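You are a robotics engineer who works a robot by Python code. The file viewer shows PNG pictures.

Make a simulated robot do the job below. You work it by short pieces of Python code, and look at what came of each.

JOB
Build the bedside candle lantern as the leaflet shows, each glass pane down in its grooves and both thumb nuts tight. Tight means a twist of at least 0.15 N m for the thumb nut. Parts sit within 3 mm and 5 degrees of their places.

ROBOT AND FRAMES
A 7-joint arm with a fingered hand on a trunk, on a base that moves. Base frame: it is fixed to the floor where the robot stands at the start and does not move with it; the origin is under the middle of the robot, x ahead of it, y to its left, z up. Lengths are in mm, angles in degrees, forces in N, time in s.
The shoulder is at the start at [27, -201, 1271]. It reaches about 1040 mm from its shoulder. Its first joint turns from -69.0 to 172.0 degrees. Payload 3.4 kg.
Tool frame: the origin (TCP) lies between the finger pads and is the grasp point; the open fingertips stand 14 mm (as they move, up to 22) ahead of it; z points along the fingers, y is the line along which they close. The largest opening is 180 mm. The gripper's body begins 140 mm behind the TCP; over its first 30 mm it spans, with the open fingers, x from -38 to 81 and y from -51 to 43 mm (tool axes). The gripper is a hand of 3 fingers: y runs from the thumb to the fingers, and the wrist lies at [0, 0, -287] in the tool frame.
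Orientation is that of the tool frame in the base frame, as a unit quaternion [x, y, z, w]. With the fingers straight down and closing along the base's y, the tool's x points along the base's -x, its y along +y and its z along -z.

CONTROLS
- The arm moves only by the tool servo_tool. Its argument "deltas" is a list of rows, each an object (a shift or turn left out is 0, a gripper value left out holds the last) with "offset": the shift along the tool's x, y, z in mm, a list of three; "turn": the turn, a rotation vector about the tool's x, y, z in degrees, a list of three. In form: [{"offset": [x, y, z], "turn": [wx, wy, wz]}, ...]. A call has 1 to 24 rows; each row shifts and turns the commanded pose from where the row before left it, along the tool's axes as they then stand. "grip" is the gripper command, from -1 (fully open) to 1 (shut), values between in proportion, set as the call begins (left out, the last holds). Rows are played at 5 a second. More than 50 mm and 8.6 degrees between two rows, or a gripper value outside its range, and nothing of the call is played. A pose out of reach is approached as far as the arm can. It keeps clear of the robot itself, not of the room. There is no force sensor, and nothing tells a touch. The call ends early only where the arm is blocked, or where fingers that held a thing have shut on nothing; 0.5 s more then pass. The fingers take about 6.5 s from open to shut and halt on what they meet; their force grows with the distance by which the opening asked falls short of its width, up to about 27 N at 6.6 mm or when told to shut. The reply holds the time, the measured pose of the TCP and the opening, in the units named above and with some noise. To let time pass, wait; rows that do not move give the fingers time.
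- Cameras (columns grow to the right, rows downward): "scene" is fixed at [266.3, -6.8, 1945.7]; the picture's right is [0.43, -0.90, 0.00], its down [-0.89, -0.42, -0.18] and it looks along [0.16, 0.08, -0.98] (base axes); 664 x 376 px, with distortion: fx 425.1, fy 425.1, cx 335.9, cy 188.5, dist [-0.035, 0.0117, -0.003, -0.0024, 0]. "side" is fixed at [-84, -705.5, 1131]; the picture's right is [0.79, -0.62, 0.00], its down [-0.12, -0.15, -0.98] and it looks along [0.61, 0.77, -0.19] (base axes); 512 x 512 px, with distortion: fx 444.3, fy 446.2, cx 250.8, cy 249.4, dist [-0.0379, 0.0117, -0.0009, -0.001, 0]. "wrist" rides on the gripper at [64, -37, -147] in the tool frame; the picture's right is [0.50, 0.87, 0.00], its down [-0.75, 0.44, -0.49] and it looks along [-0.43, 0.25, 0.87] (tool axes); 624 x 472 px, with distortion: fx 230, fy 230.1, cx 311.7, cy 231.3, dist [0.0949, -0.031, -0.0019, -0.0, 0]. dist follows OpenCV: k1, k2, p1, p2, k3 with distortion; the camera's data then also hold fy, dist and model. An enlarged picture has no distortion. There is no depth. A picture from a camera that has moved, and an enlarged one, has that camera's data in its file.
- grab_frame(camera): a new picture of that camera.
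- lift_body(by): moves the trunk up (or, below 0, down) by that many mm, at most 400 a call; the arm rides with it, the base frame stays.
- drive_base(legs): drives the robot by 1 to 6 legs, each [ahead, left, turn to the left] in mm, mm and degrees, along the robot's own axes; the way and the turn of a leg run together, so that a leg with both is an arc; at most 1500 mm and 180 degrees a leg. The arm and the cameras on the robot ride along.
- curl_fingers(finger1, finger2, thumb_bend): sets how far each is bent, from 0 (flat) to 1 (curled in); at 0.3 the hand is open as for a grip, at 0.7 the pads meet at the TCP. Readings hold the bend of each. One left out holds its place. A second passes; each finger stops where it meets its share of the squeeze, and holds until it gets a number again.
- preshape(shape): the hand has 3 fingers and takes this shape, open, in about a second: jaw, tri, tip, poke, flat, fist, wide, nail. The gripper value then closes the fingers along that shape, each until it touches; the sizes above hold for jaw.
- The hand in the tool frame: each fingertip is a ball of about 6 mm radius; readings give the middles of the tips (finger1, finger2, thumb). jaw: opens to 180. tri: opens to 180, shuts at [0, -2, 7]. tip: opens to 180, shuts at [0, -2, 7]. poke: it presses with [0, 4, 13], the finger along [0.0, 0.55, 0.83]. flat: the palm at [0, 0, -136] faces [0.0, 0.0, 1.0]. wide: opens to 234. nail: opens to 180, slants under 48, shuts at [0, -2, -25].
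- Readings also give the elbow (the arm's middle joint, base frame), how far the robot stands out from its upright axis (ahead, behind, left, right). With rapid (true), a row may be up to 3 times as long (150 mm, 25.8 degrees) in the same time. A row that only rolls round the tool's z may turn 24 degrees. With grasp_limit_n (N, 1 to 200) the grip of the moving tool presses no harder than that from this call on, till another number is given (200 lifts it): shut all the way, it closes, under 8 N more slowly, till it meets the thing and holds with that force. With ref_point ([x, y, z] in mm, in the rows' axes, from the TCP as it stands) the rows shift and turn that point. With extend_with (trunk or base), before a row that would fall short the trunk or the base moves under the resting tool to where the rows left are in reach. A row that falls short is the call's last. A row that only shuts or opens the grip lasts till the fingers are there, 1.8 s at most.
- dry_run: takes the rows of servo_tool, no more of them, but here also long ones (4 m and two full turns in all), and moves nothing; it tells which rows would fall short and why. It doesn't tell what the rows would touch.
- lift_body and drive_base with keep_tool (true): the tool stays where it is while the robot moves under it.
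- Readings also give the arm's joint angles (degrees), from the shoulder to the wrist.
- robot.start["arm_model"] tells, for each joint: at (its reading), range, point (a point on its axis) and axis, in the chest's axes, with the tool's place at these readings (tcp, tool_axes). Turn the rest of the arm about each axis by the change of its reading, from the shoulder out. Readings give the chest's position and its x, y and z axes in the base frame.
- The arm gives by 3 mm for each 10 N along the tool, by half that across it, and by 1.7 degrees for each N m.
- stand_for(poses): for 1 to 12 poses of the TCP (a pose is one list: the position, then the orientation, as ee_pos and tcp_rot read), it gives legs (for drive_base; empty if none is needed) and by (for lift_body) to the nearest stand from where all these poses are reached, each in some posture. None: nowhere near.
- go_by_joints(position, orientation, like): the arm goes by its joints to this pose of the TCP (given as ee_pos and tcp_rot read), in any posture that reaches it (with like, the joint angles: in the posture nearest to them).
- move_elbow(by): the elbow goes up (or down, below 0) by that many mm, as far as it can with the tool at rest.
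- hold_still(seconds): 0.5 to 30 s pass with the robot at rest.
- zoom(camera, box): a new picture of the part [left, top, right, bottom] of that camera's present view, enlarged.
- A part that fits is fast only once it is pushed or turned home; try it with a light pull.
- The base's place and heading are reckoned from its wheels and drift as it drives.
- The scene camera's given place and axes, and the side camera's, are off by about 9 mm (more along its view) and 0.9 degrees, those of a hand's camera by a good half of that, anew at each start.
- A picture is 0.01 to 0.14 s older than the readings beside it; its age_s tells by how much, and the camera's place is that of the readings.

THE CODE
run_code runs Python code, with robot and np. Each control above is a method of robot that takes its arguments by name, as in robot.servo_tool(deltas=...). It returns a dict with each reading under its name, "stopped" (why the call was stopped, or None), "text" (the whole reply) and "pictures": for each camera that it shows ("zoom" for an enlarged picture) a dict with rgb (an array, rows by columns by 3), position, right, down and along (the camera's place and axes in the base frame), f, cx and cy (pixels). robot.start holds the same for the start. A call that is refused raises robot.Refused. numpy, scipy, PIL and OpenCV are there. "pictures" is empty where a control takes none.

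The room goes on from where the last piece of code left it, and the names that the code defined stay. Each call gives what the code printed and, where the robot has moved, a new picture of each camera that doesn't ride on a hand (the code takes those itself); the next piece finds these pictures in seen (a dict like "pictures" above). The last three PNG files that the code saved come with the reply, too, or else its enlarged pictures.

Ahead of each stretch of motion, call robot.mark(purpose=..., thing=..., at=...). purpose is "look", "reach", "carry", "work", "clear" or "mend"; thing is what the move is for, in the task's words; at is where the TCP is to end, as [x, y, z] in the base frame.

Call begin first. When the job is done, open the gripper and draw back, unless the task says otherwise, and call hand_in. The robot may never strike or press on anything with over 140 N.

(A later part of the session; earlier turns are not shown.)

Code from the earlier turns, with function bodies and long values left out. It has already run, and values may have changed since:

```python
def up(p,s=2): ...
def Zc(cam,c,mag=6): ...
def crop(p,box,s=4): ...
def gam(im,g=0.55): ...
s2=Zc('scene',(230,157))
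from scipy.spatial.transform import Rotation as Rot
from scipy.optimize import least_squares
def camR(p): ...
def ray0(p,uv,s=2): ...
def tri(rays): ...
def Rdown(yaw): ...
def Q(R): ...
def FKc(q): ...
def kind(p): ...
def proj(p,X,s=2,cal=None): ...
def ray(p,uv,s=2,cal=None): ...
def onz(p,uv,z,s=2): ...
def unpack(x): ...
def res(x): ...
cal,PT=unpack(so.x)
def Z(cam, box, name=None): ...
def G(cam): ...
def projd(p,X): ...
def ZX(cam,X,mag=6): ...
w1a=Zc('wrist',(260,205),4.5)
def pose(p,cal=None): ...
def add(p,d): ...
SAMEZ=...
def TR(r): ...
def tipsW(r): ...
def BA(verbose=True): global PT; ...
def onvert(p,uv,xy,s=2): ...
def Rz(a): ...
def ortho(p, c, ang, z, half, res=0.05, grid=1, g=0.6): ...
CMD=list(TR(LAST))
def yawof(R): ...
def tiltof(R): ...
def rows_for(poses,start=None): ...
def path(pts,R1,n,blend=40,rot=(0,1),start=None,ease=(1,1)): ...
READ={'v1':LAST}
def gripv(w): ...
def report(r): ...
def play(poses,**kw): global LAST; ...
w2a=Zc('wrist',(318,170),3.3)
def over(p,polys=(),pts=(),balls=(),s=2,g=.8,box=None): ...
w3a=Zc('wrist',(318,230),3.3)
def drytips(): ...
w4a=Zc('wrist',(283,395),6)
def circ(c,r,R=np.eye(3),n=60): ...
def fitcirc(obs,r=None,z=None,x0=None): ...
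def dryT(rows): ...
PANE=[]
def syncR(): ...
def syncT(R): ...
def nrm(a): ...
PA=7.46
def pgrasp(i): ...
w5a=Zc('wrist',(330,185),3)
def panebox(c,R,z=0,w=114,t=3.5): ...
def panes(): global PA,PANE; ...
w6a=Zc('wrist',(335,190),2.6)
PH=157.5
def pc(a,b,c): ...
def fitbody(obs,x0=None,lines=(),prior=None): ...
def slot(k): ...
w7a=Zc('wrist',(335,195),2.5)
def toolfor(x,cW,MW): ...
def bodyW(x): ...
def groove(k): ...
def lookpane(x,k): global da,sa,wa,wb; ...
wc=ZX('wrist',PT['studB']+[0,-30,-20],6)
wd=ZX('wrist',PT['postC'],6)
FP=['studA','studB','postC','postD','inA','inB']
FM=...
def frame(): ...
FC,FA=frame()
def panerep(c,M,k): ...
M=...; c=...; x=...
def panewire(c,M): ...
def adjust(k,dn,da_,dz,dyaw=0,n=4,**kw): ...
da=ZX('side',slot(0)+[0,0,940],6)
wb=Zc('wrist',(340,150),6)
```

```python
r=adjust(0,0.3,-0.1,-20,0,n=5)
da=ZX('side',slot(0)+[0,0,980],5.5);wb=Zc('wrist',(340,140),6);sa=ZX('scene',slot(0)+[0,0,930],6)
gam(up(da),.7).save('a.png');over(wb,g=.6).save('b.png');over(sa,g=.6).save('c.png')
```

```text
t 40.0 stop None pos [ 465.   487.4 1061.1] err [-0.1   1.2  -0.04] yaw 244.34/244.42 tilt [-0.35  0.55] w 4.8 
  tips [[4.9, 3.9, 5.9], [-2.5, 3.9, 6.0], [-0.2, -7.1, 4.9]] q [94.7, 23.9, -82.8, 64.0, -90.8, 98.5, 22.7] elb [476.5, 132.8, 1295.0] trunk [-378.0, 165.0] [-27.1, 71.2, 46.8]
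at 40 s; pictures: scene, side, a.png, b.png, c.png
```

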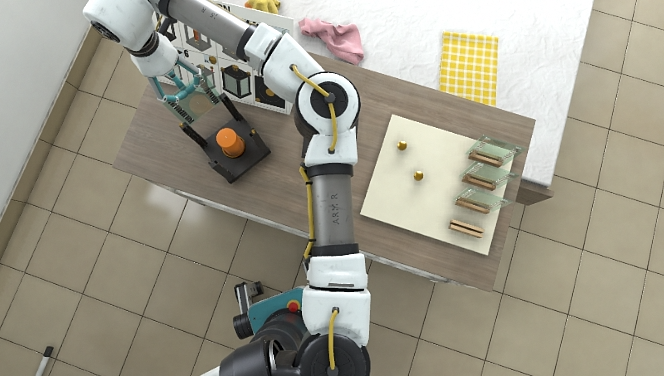

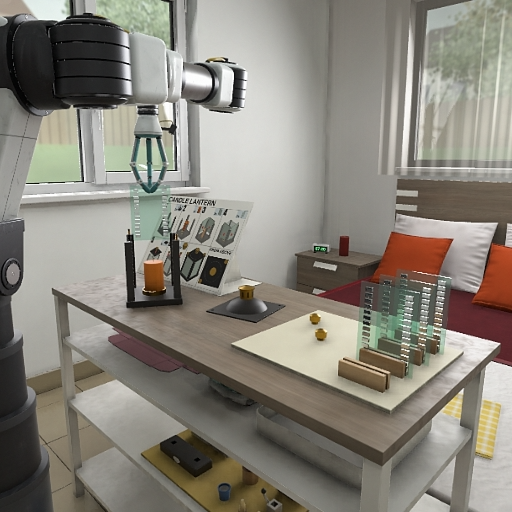

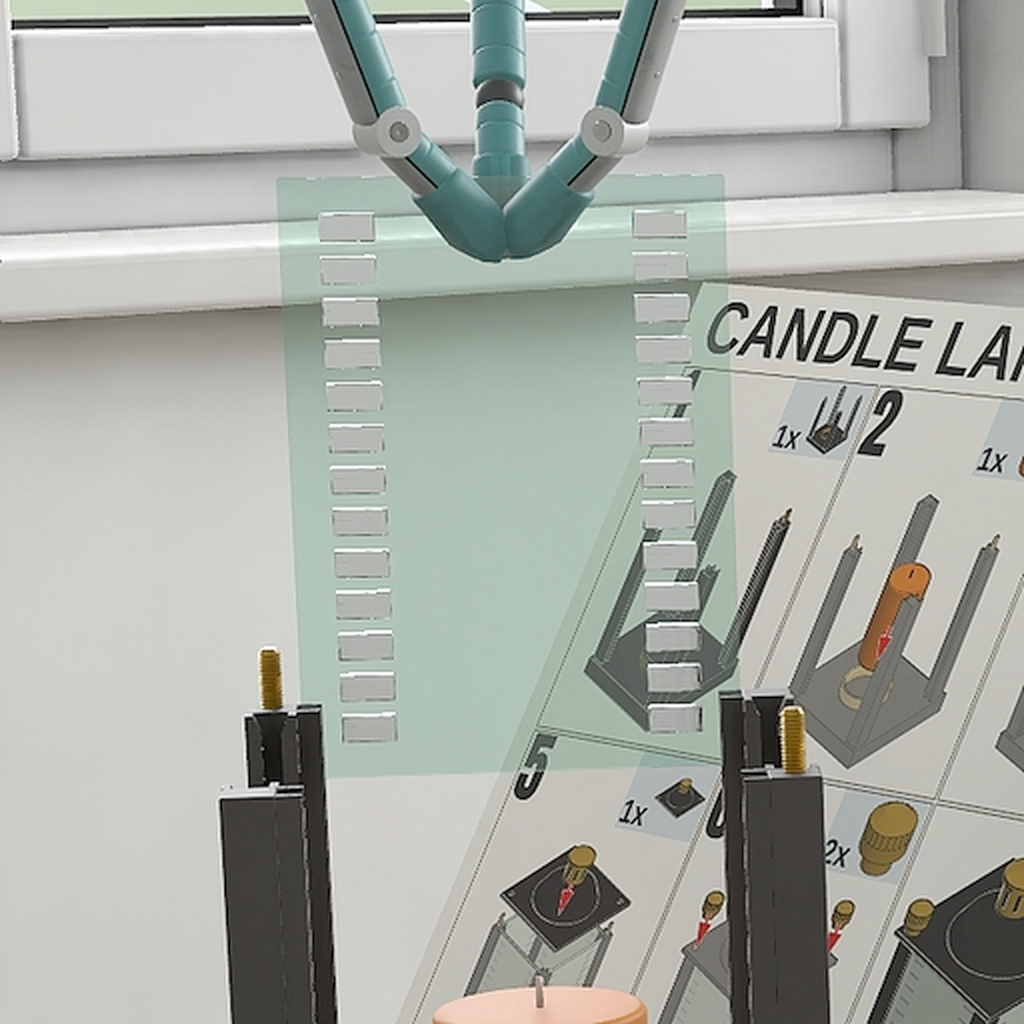

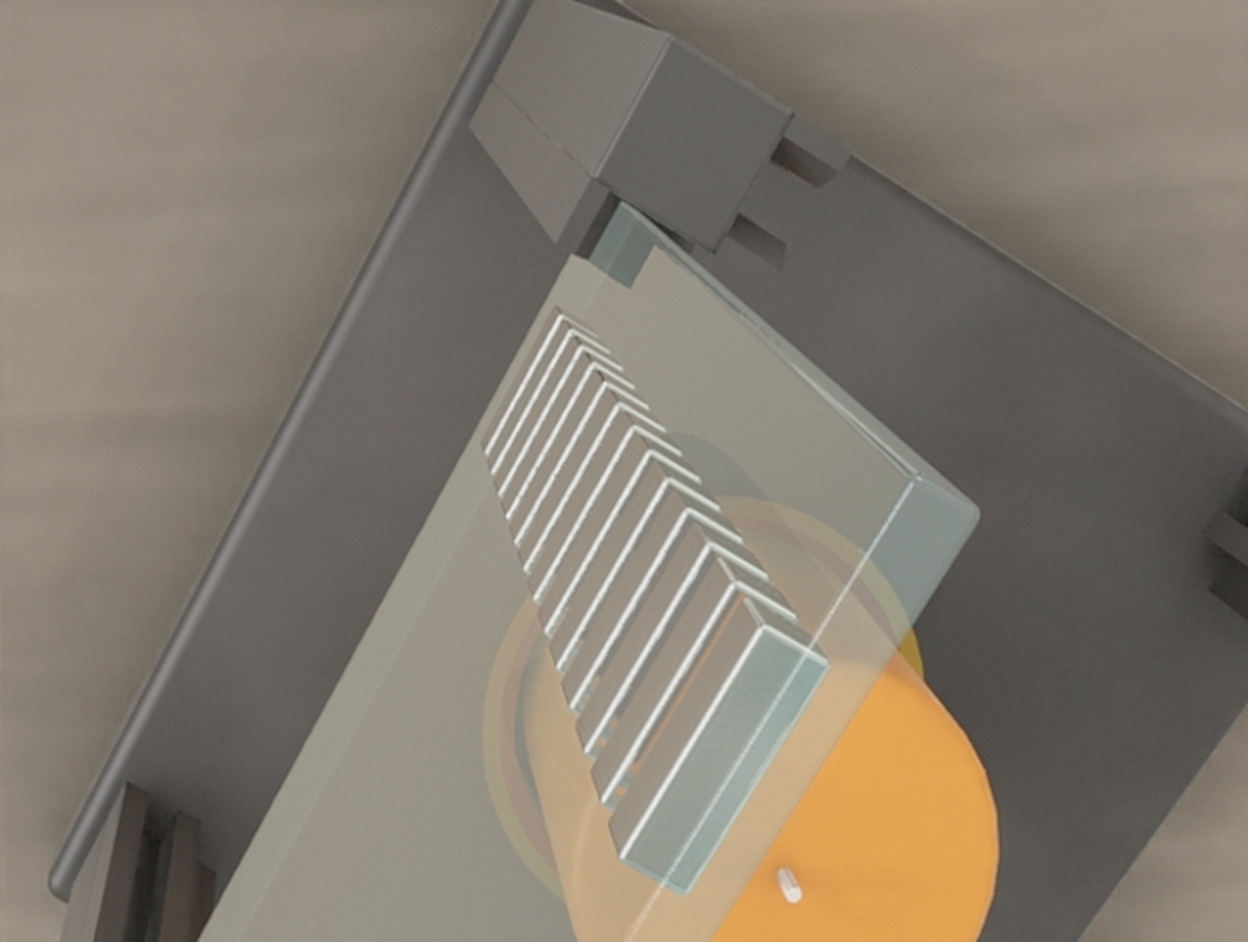

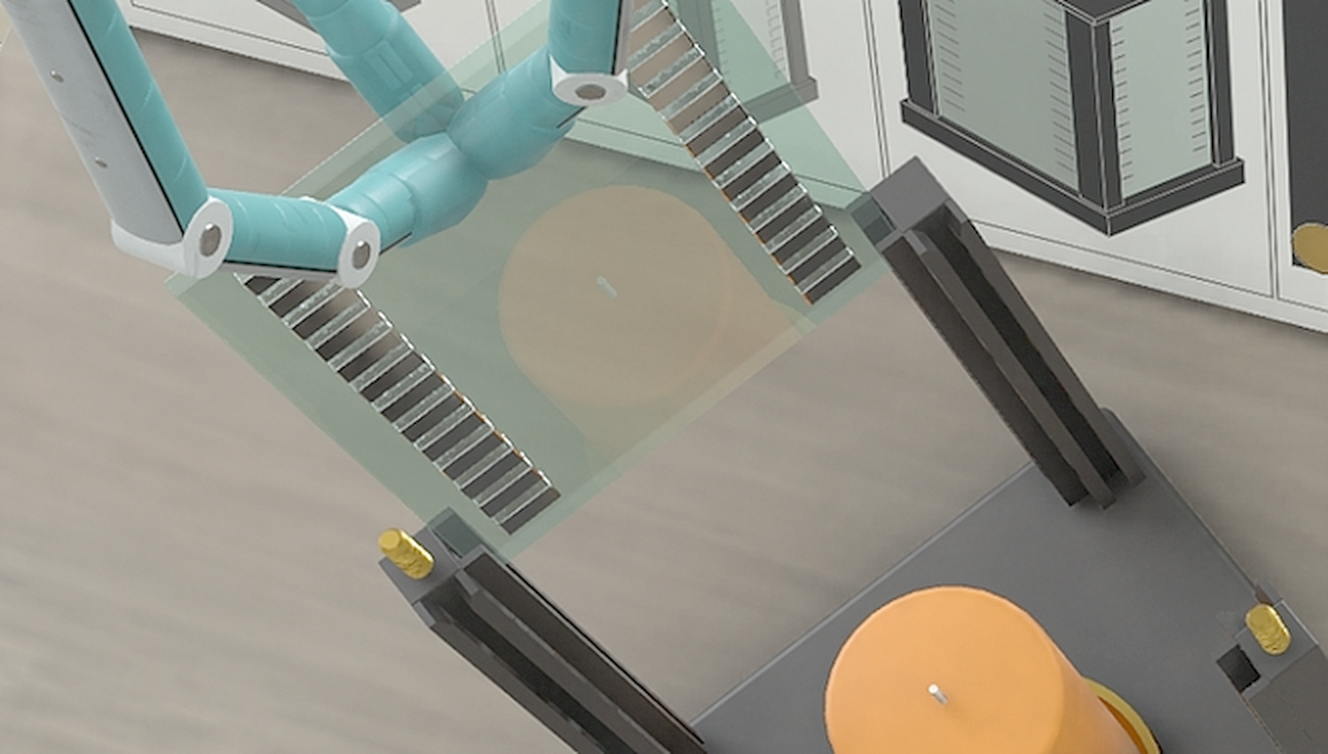

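```python
x,c,M=fitbody([(da,pc(-1,1,0),(276,178)),(da,pc(1,1,0),(724,175)),(sa,pc(-1,-1,0),(164,283))],x0=x,lines=[(da,pc(-1,1,1),pc(1,1,1),(330,777)),(da,pc(-1,1,1),pc(1,1,1),(715,766)),(da,pc(-1,1,0),pc(-1,1,1),(301,690)),(sa,pc(-1,1,1),pc(1,1,1),(520,554)),(sa,pc(-1,1,1),pc(1,1,1),(885,277))])
panerep(c,M,0)
e=Rz(-FA)@(c-slot(0));zb=(c+M@[0,0,PH])[2]
assert np.abs(e[:2]).max()<1.5
r=play(path([CMD[0]-Rz(FA)@[e[0],e[1],0]+[0,0,770.0-zb]],CMD[1],13))
da=ZX('side',slot(0)+[0,0,860],5.5);wb=Zc('wrist',(350,130),4);sa=ZX('scene',slot(0)+[0,0,900],5)
over(da,pts=[PT[k] for k in FP],g=.7).save('a.png');over(wb,g=.6).save('b.png');over(sa,pts=[PT[k] for k in FP],g=.6).save('c.png')
```

```text
in tool [ 1.13 -1.6  -7.37 -0.57  0.3  -1.08] sd [0.15 0.35 0.17 0.14 0.12 0.24] res [ 0.3  0.3 -0.6  0.3  0.5 -0.4 -0.4  1.2 -0.5  0.1 -0.2]
(normal out, along, z) top [   0.3    -0.6  1068.46] bottom [ -0.29   0.08 910.97] corners [ -0.08 -56.92 910.72] [ -0.5   57.08 911.22] yaw 180.21342267671253
t 43.1 stop None pos [463.8 486.4 920.7] err [-0.63  0.22  0.53] yaw 244.34/244.42 tilt [-0.35  0.55] w 4.9 
  tips [[5.7, 4.3, 4.7], [-2.5, 3.9, 6.0], [-0.2, -7.1, 4.9]] q [84.2, 24.2, -86.2, 64.6, -96.1, 87.4, 22.8] elb [473.9, 126.0, 1227.8] trunk [-378.0, 165.0] [-27.1, 71.2, 46.8]
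at 43 s; pictures: scene, side, a.png, b.png, c.png
```

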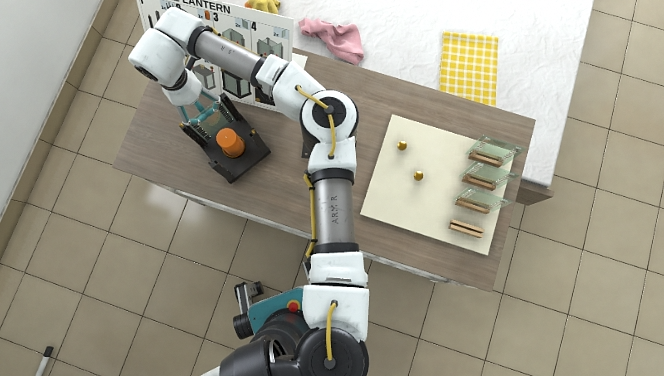

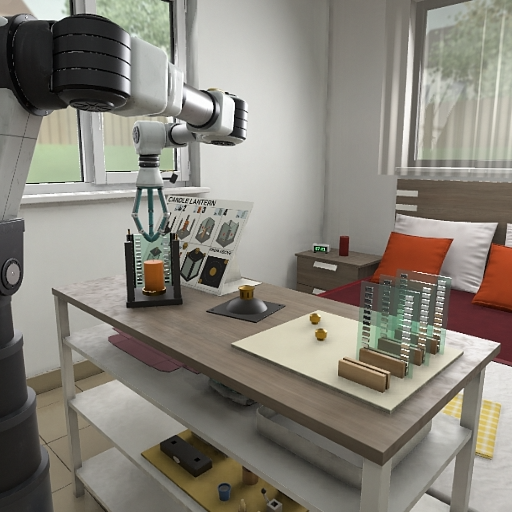

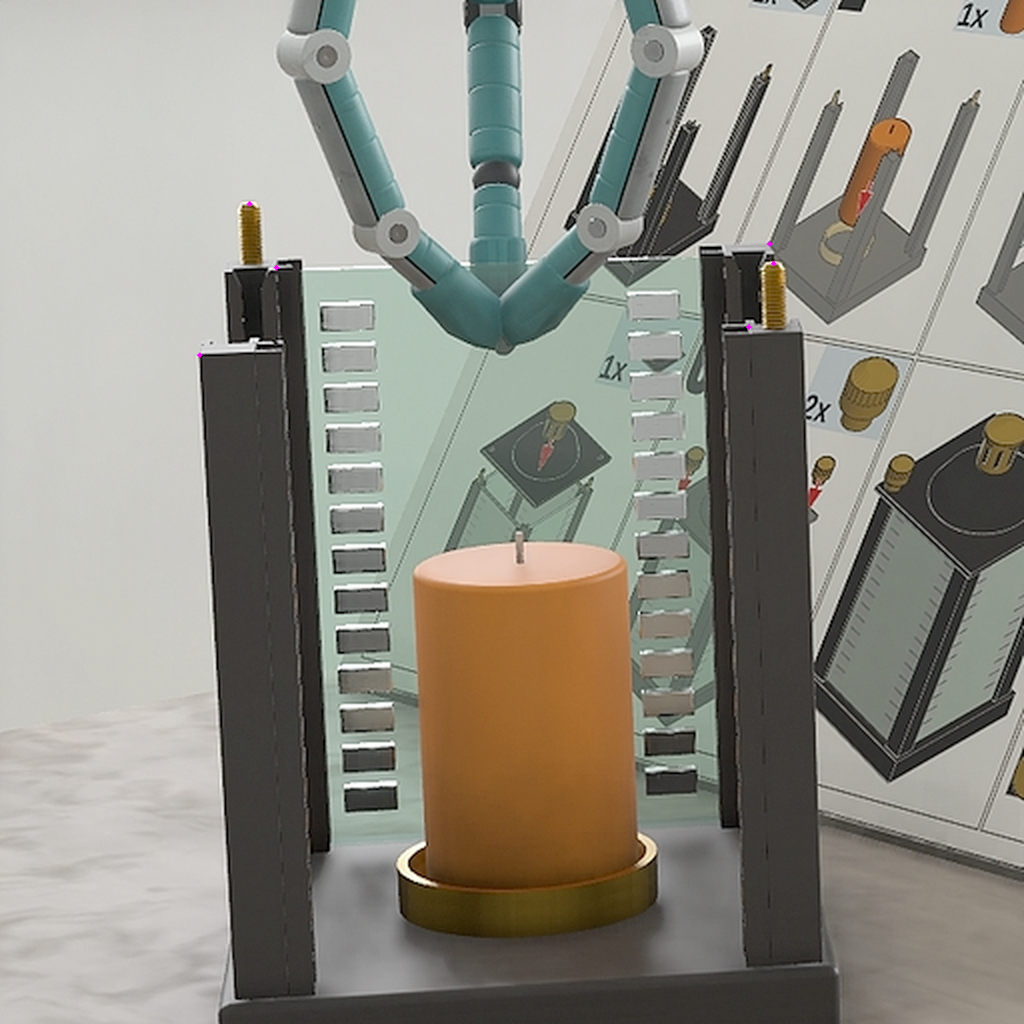

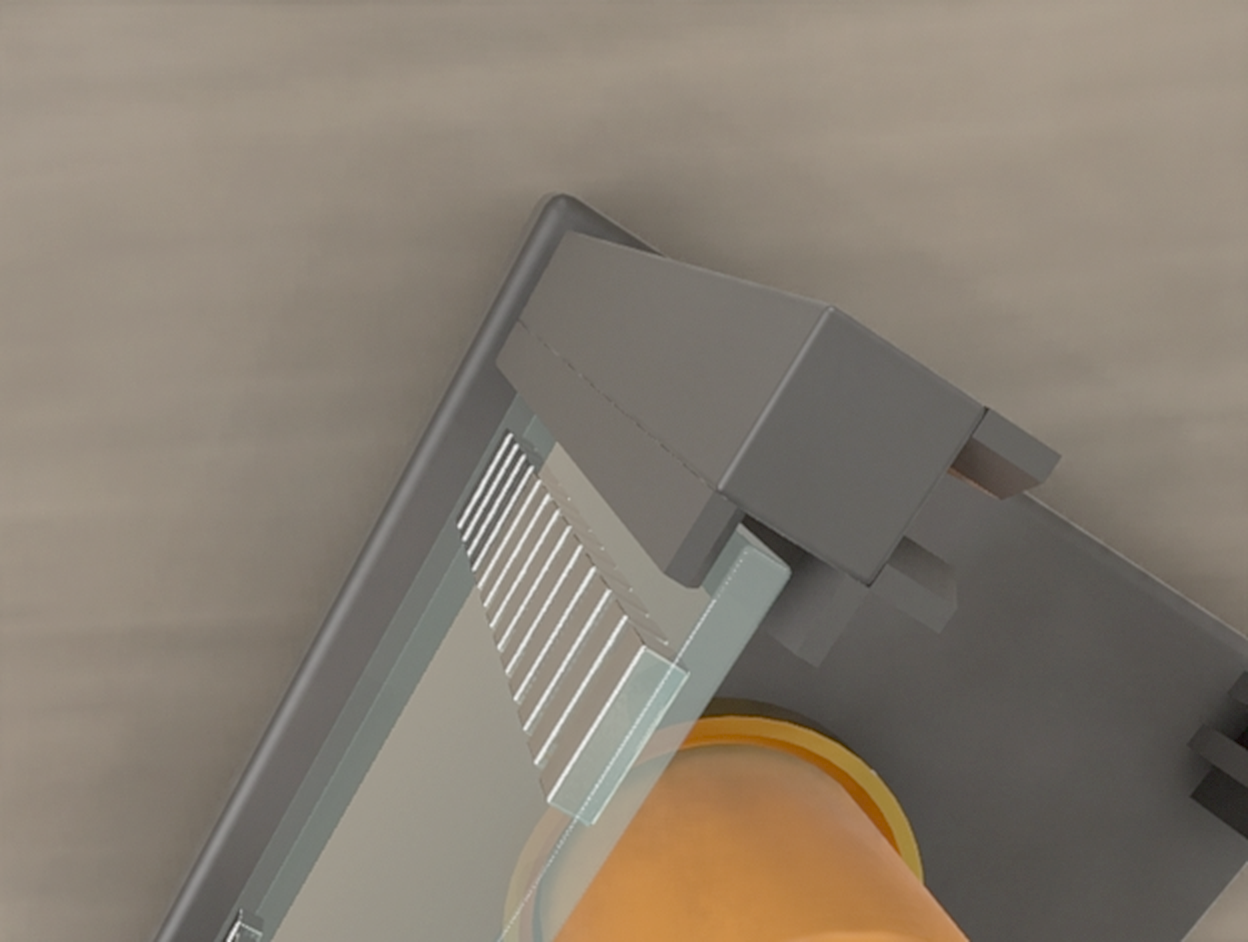

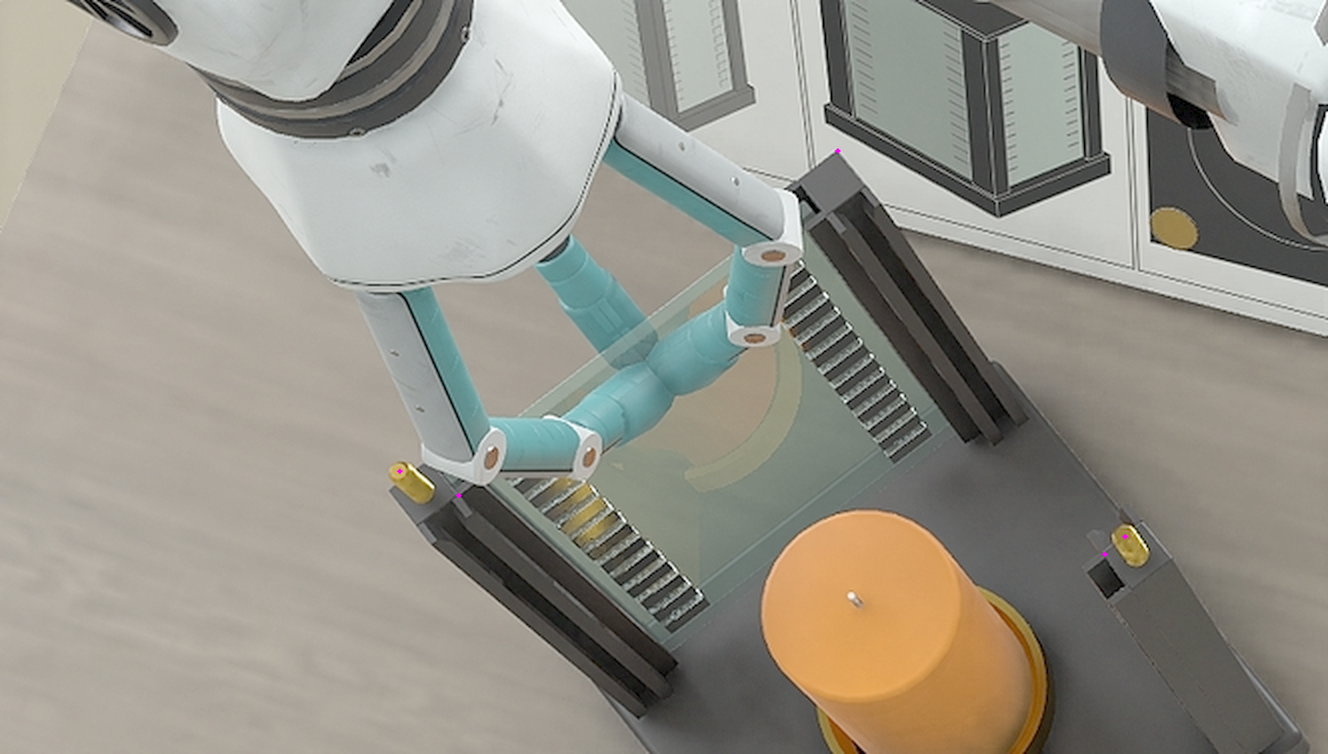

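```python
panes()
def pgrasp(i): return np.r_[PANE[i][0][:2],909]-4.9*nrm(PA)+[0,-.5,0]
def mx(ps): 
    rr=rows_for(ps);return round(max(np.linalg.norm(x['offset']) for x in rr),1),round(max(np.linalg.norm(x['turn']) for x in rr),1)
def fetch(i):
    robot.mark(purpose='clear',thing='glass pane',at=(CMD[0]+[0,0,50]).tolist())
    r=play([tuple(CMD)],grip=gripv(27))
    g=pgrasp(i)
    robot.mark(purpose='reach',thing='glass pane',at=g.tolist())
    ps=path([np.r_[CMD[0][:2],1005],np.r_[g[:2],1010],g],Rdown(180+PA),24,blend=[42,50],rot=(.07,.85),ease=(.6,1.1));print(mx(ps))
    t=robot.dry_run(deltas=rows_for(ps))['text'];assert t.startswith('every'),t
    r=play(ps)
    wa=Zc('wrist',(335,195),2.5);over(wa,polys=[panebox(PANE[i][0],Rdown(PA+180))],g=1.2).save('a.png')
    sa=ZX('scene',FC+[0,0,880],4.5);over(sa,pts=[PT[k] for k in FP],g=.6).save('b.png')
fetch(1)
```

```text
[(array([ 513.91, -256.21,  915.97]), np.float64(7.640220126244884)), (array([ 583.3 , -246.82,  915.97]), np.float64(7.718122132387705)), (array([ 652.7 , -237.8 ,  915.97]), np.float64(7.741508661110686)), (array([ 722.26, -228.42,  915.97]), np.float64(7.49897957152406))] 7.649707622816834
t 44.5 stop None pos [462.7 487.1 921.5] err [-1.73  0.92  1.33] yaw 244.34/244.42 tilt [-0.35  0.55] w 26.8 
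  tips [[16.6, 10.6, 7.4], [-17.0, 10.2, 6.8], [0.3, -19.8, 8.4]] q [84.2, 24.1, -86.2, 64.6, -96.1, 87.4, 22.8] elb [476.3, 127.5, 1228.0] trunk [-378.0, 165.0] [-27.2, 71.2, 46.8]
(np.float64(47.2), np.float64(5.8))
t 50.3 stop None pos [ 578.7 -247.4  908.6] err [ 0.26  0.58 -0.4 ] yaw 187.54/187.65 tilt [ 0.17 -0.15] w 26.7 
  tips [[16.6, 10.6, 7.4], [-17.0, 10.2, 6.8], [0.3, -19.8, 8.4]] q [87.3, 121.6, -98.1, 98.4, -90.1, 78.0, 15.8] elb [263.0, -412.7, 1274.6] trunk [-378.0, 165.0] [-27.1, 71.2, 46.8]
at 50 s; pictures: scene, side, a.png, b.png
```

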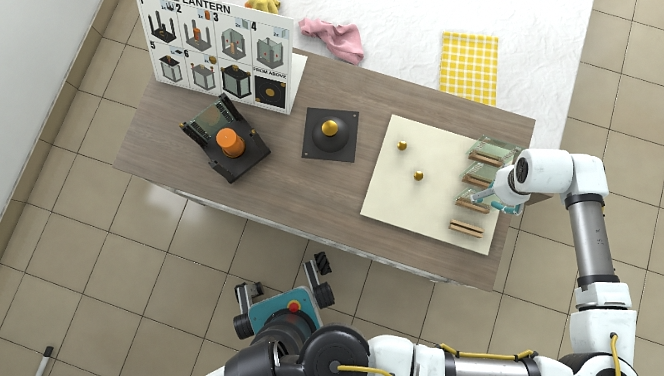

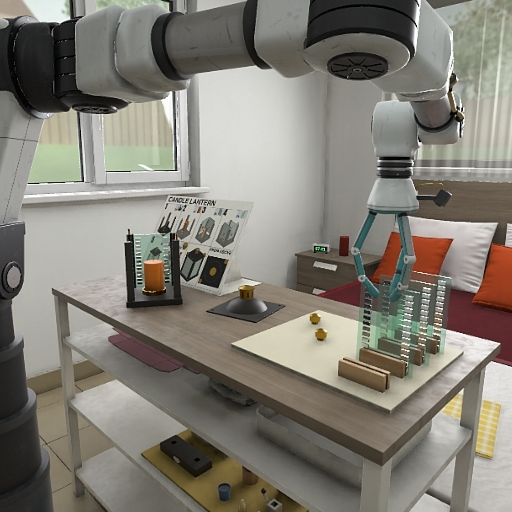

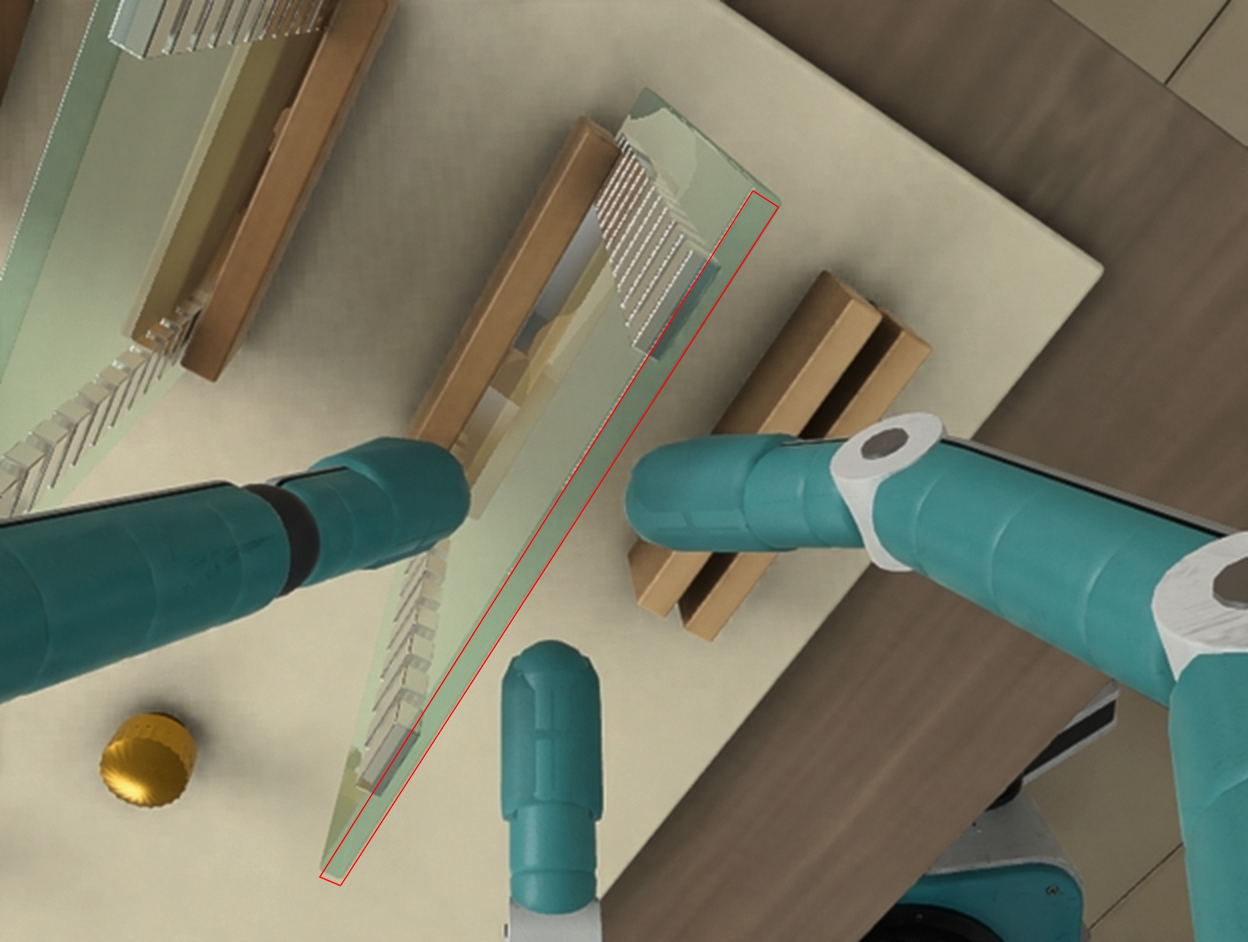

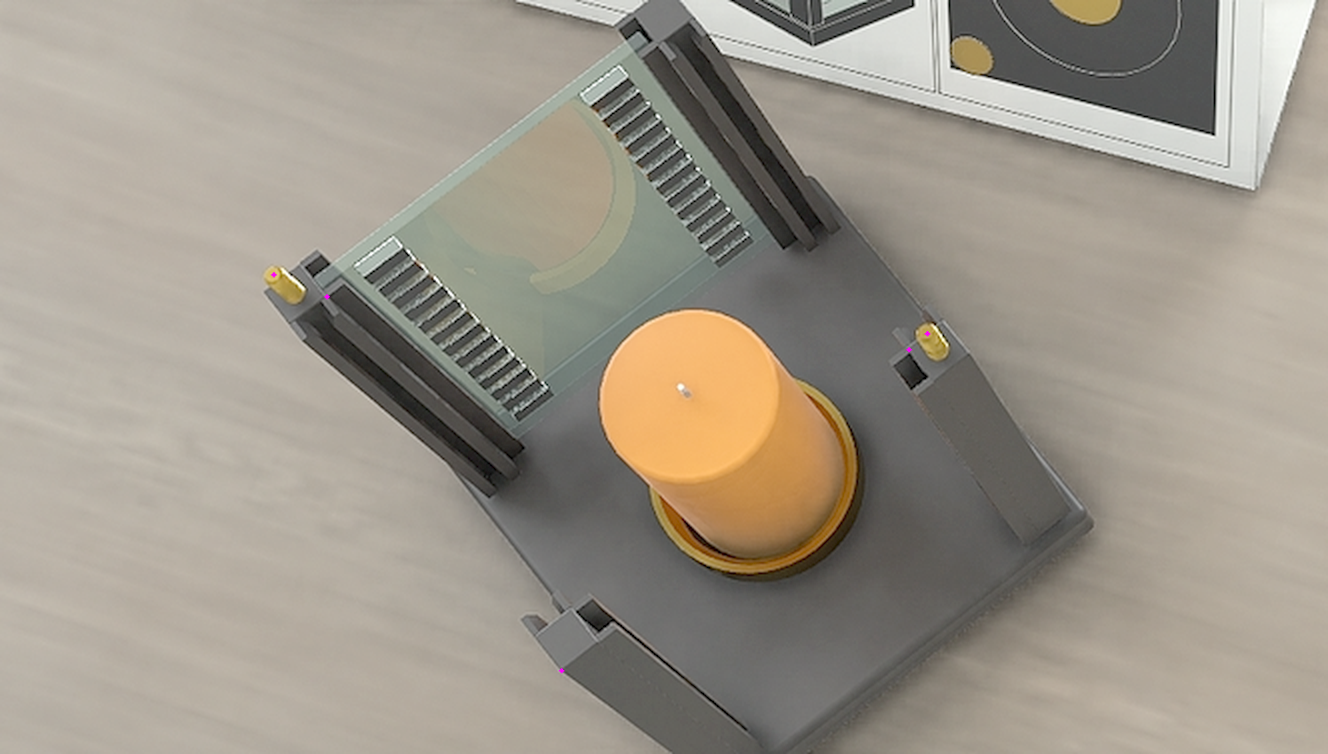

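```python
r=play([tuple(CMD)],grip=1,grasp_limit_n=15)
wa=Zc('wrist',(335,195),2.5);over(wa,g=1.2).save('a.png')
```

```text
t 52.2 stop None pos [ 578.9 -247.9  907.4] err [ 0.46  0.08 -1.6 ] yaw 187.54/187.65 tilt [ 0.1  -0.24] w 5.2 
  tips [[4.8, 2.8, 6.0], [-3.3, 3.1, 6.7], [0.1, -7.3, 5.8]] q [87.3, 121.5, -98.2, 98.3, -90.1, 78.0, 15.8] elb [265.4, -411.3, 1274.5] trunk [-373.0, 170.0] [-27.2, 71.2, 46.8]
at 52 s; pictures: scene, side, a.png
```

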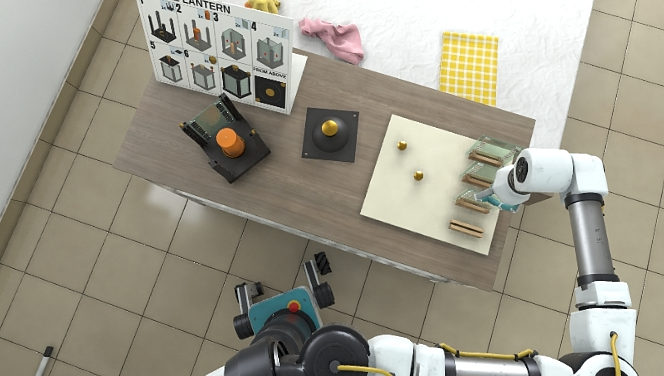

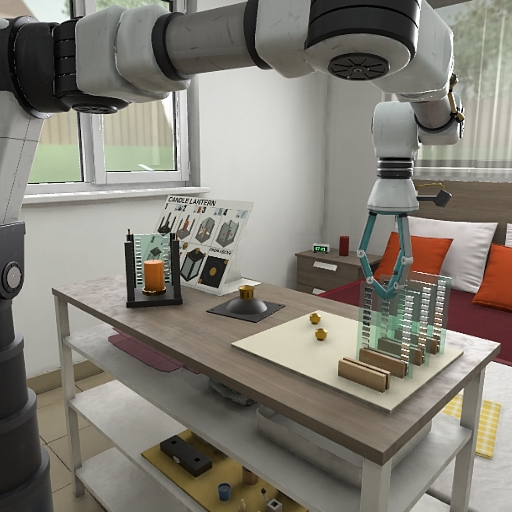

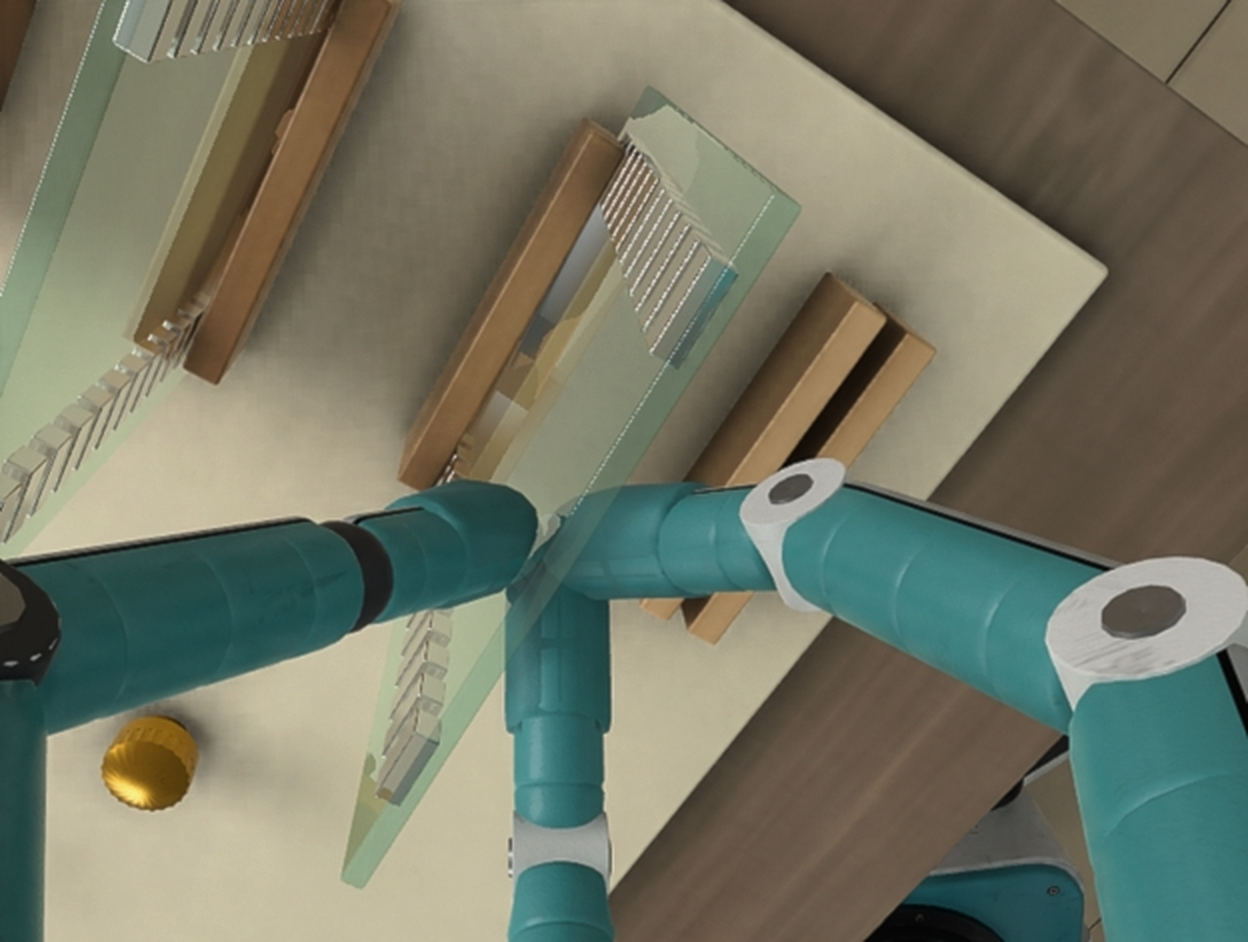

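```python
MP=[];MR=[]
for p in [w1a,w2a,w3a,w4a,w5a,w6a,w7a]:
    T,R=TR(READ[p['view']]);MP.append(R.T@(p['position']-T));MR.append(camR(p)@R)
MP=np.mean(MP,0);MR=Rot.from_matrix(MR).mean().as_matrix()
def now(p=None):
    p=p or G('wrist');R=camR(p).T@MR;return p['position']-R@MP,R
def fitbody(obs,x0=None,lines=(),prior=None):
    T,R=now()
    def mk(x): return T+R@x[:3],R@Rot.from_rotvec(x[3:],degrees=True).as_matrix()
    def f(x):
        c,M=mk(x);r=[(proj(p,c+M@np.array(X))-uv)/1.2 for p,X,uv in obs]
        for p,A,B,uv in lines:
            a,b=proj(p,c+M@np.array(A)),proj(p,c+M@np.array(B));d=(b-a)/np.linalg.norm(b-a);e=np.array(uv)-a;r.append([(d[0]*e[1]-d[1]*e[0])/1.2])
        if prior is not None: r.append((x-prior[0])/np.array(prior[1]))
        return np.concatenate(r)
    so=least_squares(f,np.array([0,-3,-8,0,0,0.]) if x0 is None else x0)
    print('in tool',so.x,'sd',np.sqrt(np.diag(np.linalg.inv(so.jac.T@so.jac))),'res',np.round(so.fun*1.2,1),'now-cmd',T-CMD[0])
    return so.x,*mk(so.x)
def bodyW(x):
    T,R=now();return T+R@x[:3],R@Rot.from_rotvec(x[3:],degrees=True).as_matrix()
def fitgrip(uvs):
    T,R=now()
    return fitbody([(wa,pc(*s),uv) for s,uv in zip([(1,-1,0),(1,1,0),(-1,-1,0),(-1,1,0),(1,-1,1)],uvs)],prior=(np.array([0,-1.5,T[2]-916,0,0,0]),[3,3,.4,2,1,2]))
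x,c,M=fitgrip([(775,191),(801,207),(341,880),(362,889),(648,85)])
def carry(k,yaw,x):
    x=x.copy();x[3]=-.2
    robot.mark(purpose='carry',thing='glass pane',at=(slot(k)+[0,0,920]).tolist())
    Tt,Rt=toolfor(x,slot(k)+[0,0,936+PH],Rdown(yaw))
    mid=CMD[0]*.45+Tt*.55;mid[2]=Tt[2]+26
    ps=path([CMD[0]+[0,0,100],mid,Tt+[0,0,30],Tt],Rt,24,blend=[50,150,15],rot=(.3,.92),ease=(.9,1));print(mx(ps))
    t=robot.dry_run(deltas=rows_for(ps))['text'];assert t.startswith('every'),t
    return play(ps)
r=carry(3,FA+90,x)
lookpane(x,3)
```

```text
in tool [ 0.95 -2.93 -7.56 -0.83 -0.12 -0.68] sd [0.09 0.1  0.2  0.11 0.09 0.09] res [ 0.1  0.1 -0.2  0.3  0.4 -0.3 -0.  -0.6 -0.2  0.3  0.4 -0.6 -1.4 -0.5 -0.1 -0.4] now-cmd [-1.13 -0.36 -0.1 ]
(np.float64(42.6), np.float64(4.3))
t 58.2 stop None pos [ 494.8  404.7 1085.7] err [-0.67  0.21 -0.23] yaw 154.52/154.53 tilt [ 0.06 -0.1 ] w 4.5 
  tips [[4.8, 2.8, 6.0], [-3.3, 3.1, 6.7], [0.1, -7.3, 5.8]] q [98.7, 35.6, -85.1, 75.4, -87.0, 100.5, 112.5] elb [505.2, 58.1, 1310.8] trunk [-373.0, 170.0] [-27.1, 71.2, 46.8]
wa {(1, -1, 0): [775.0, 191.0], (1, 1, 0): [801.0, 207.0], (-1, -1, 0): [341.0, 880.0], (-1, 1, 0): [362.0, 888.0], (1, -1, 1): [648.0, 85.0], (1, 1, 1): [661.0, 94.0], (-1, -1, 1): [421.0, 493.0], (-1, 1, 1): [433.0, 499.0]}
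da {(1, -1, 0): [529.0, 172.0], (1, 1, 0): [514.0, 172.0], (-1, -1, 0): [506.0, 157.0], (-1, 1, 0): [493.0, 157.0], (1, -1, 1): [543.0, 821.0], (1, 1, 1): [528.0, 822.0], (-1, -1, 1): [519.0, 752.0], (-1, 1, 1): [506.0, 752.0]}
sa {(1, -1, 0): [682.0, 326.0], (1, 1, 0): [666.0, 338.0], (-1, -1, 0): [306.0, -134.0], (-1, 1, 0): [291.0, -122.0], (1, -1, 1): [868.0, 617.0], (1, 1, 1): [854.0, 628.0], (-1, -1, 1): [543.0, 219.0], (-1, 1, 1): [530.0, 229.0]}
at 58 s; pictures: scene, side, a.png, b.png, c.png
```

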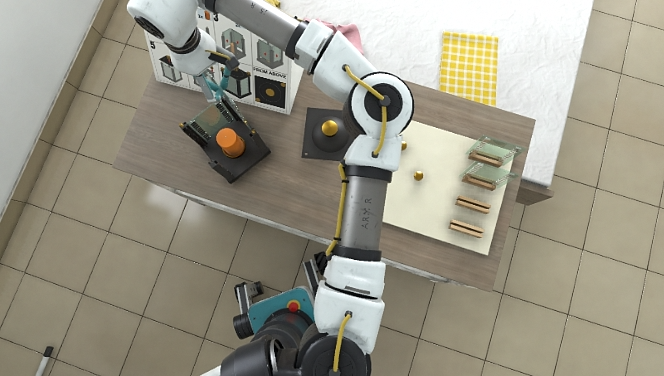

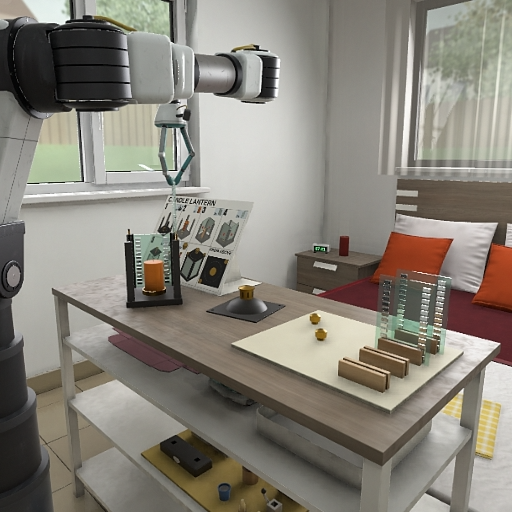

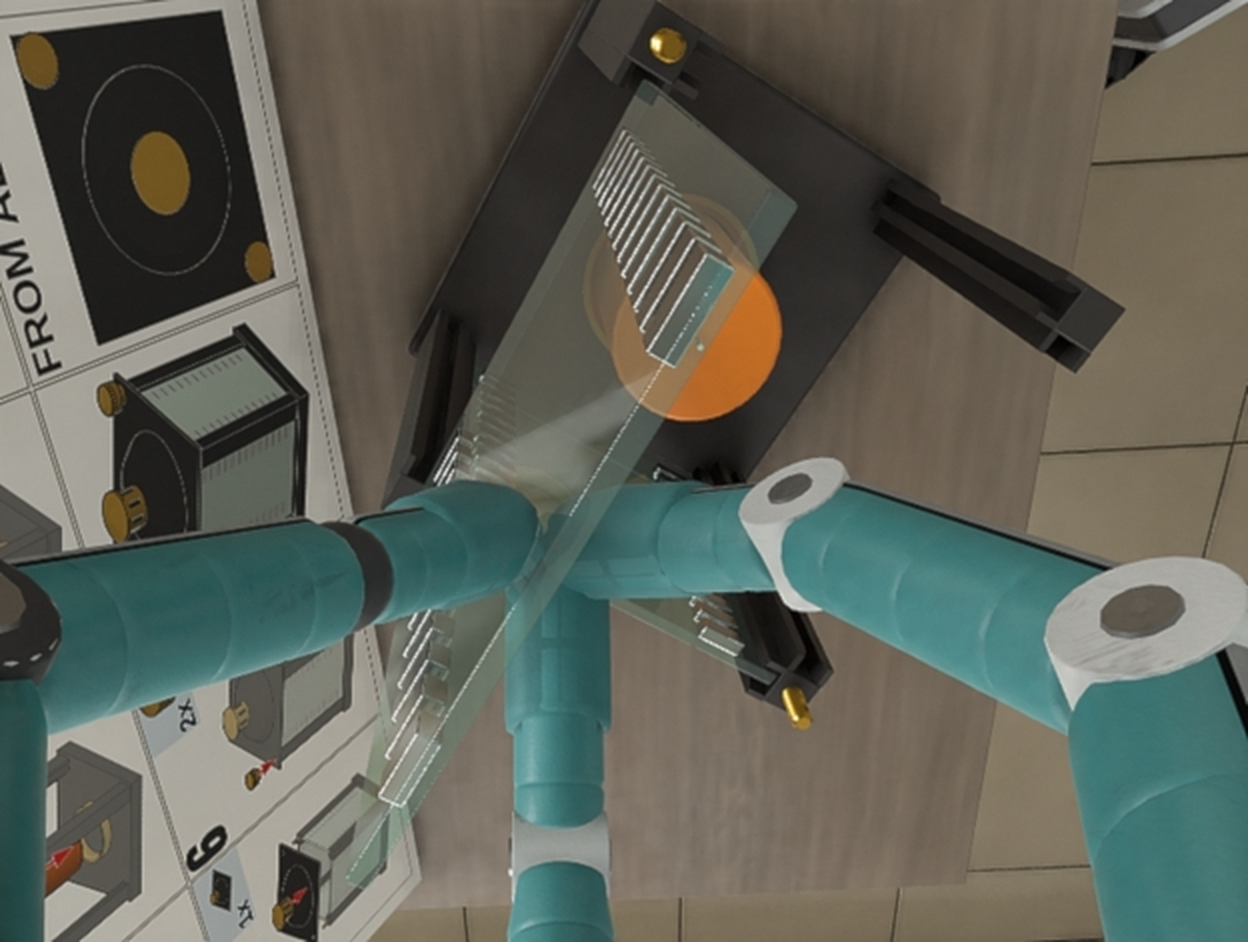

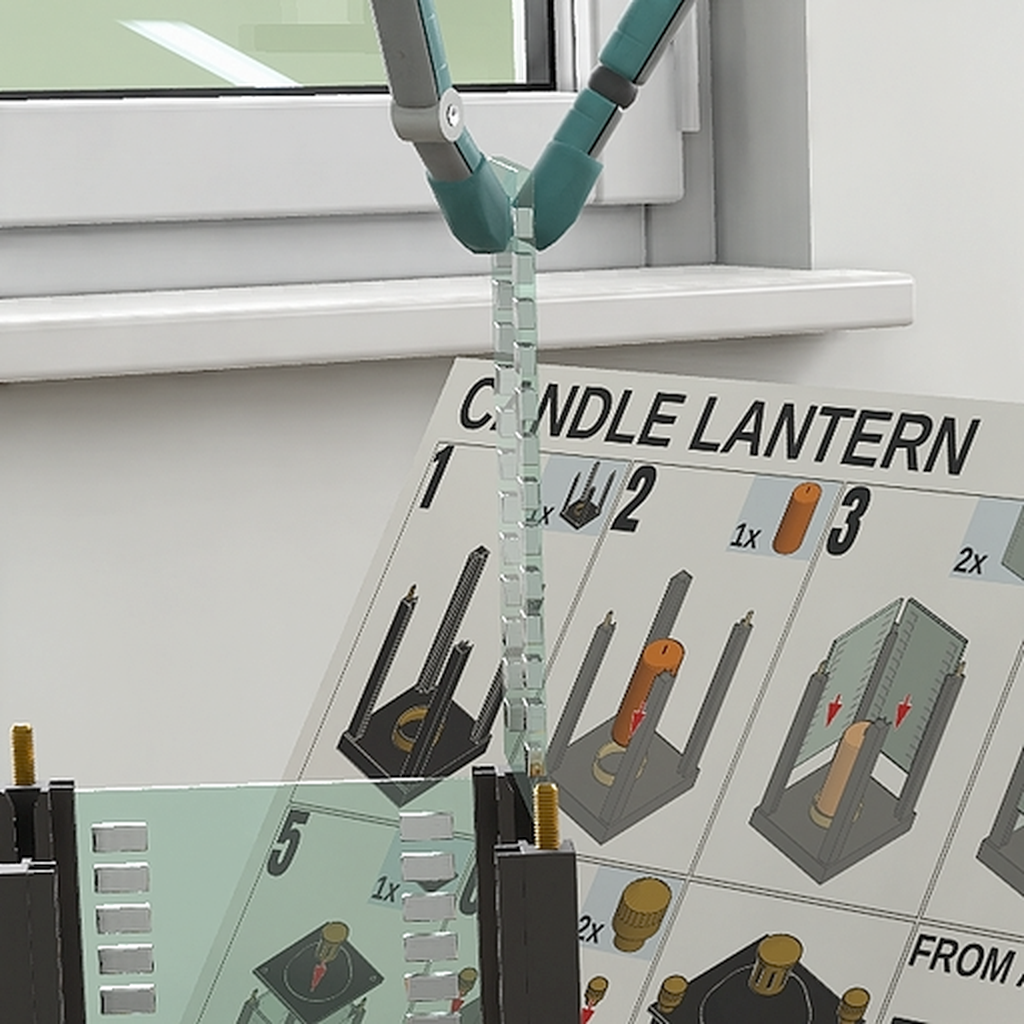

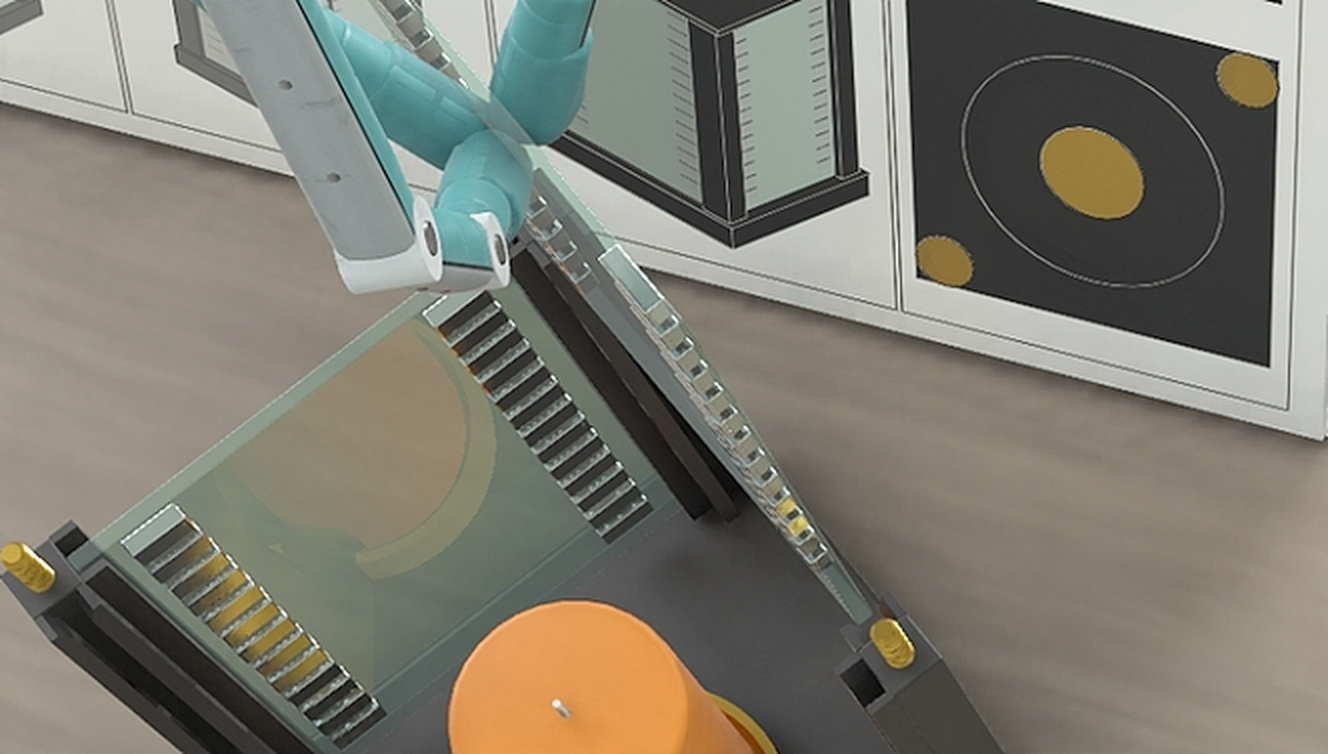

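```python
FP=list(FM)
def wristzooms():
    global wb,wc,wd
    wb=Zc('wrist',(345,138),6);wc=Zc('wrist',(425,165),6);wd=Zc('wrist',(322,262),5)
    for p,f in [(wb,'a.png'),(wc,'b.png'),(wd,'c.png')]:
        over(p,pts=[PT[k] for k in FP],g=.6).save(f)
        print({k:np.round(proj(p,PT[k])).tolist() for k in FP if 0<proj(p,PT[k])[0]<1248 and 0<proj(p,PT[k])[1]<944})
wristzooms()
```

```text
{'studB': [607.0, 144.0], 'outB': [568.0, 35.0], 'inB': [606.0, 232.0]}
{'postC': [754.0, 451.0], 'inC': [583.0, 494.0]}
{'studA': [1096.0, 317.0], 'inA': [1064.0, 211.0]}
at 58 s; pictures: a.png, b.png, c.png
```

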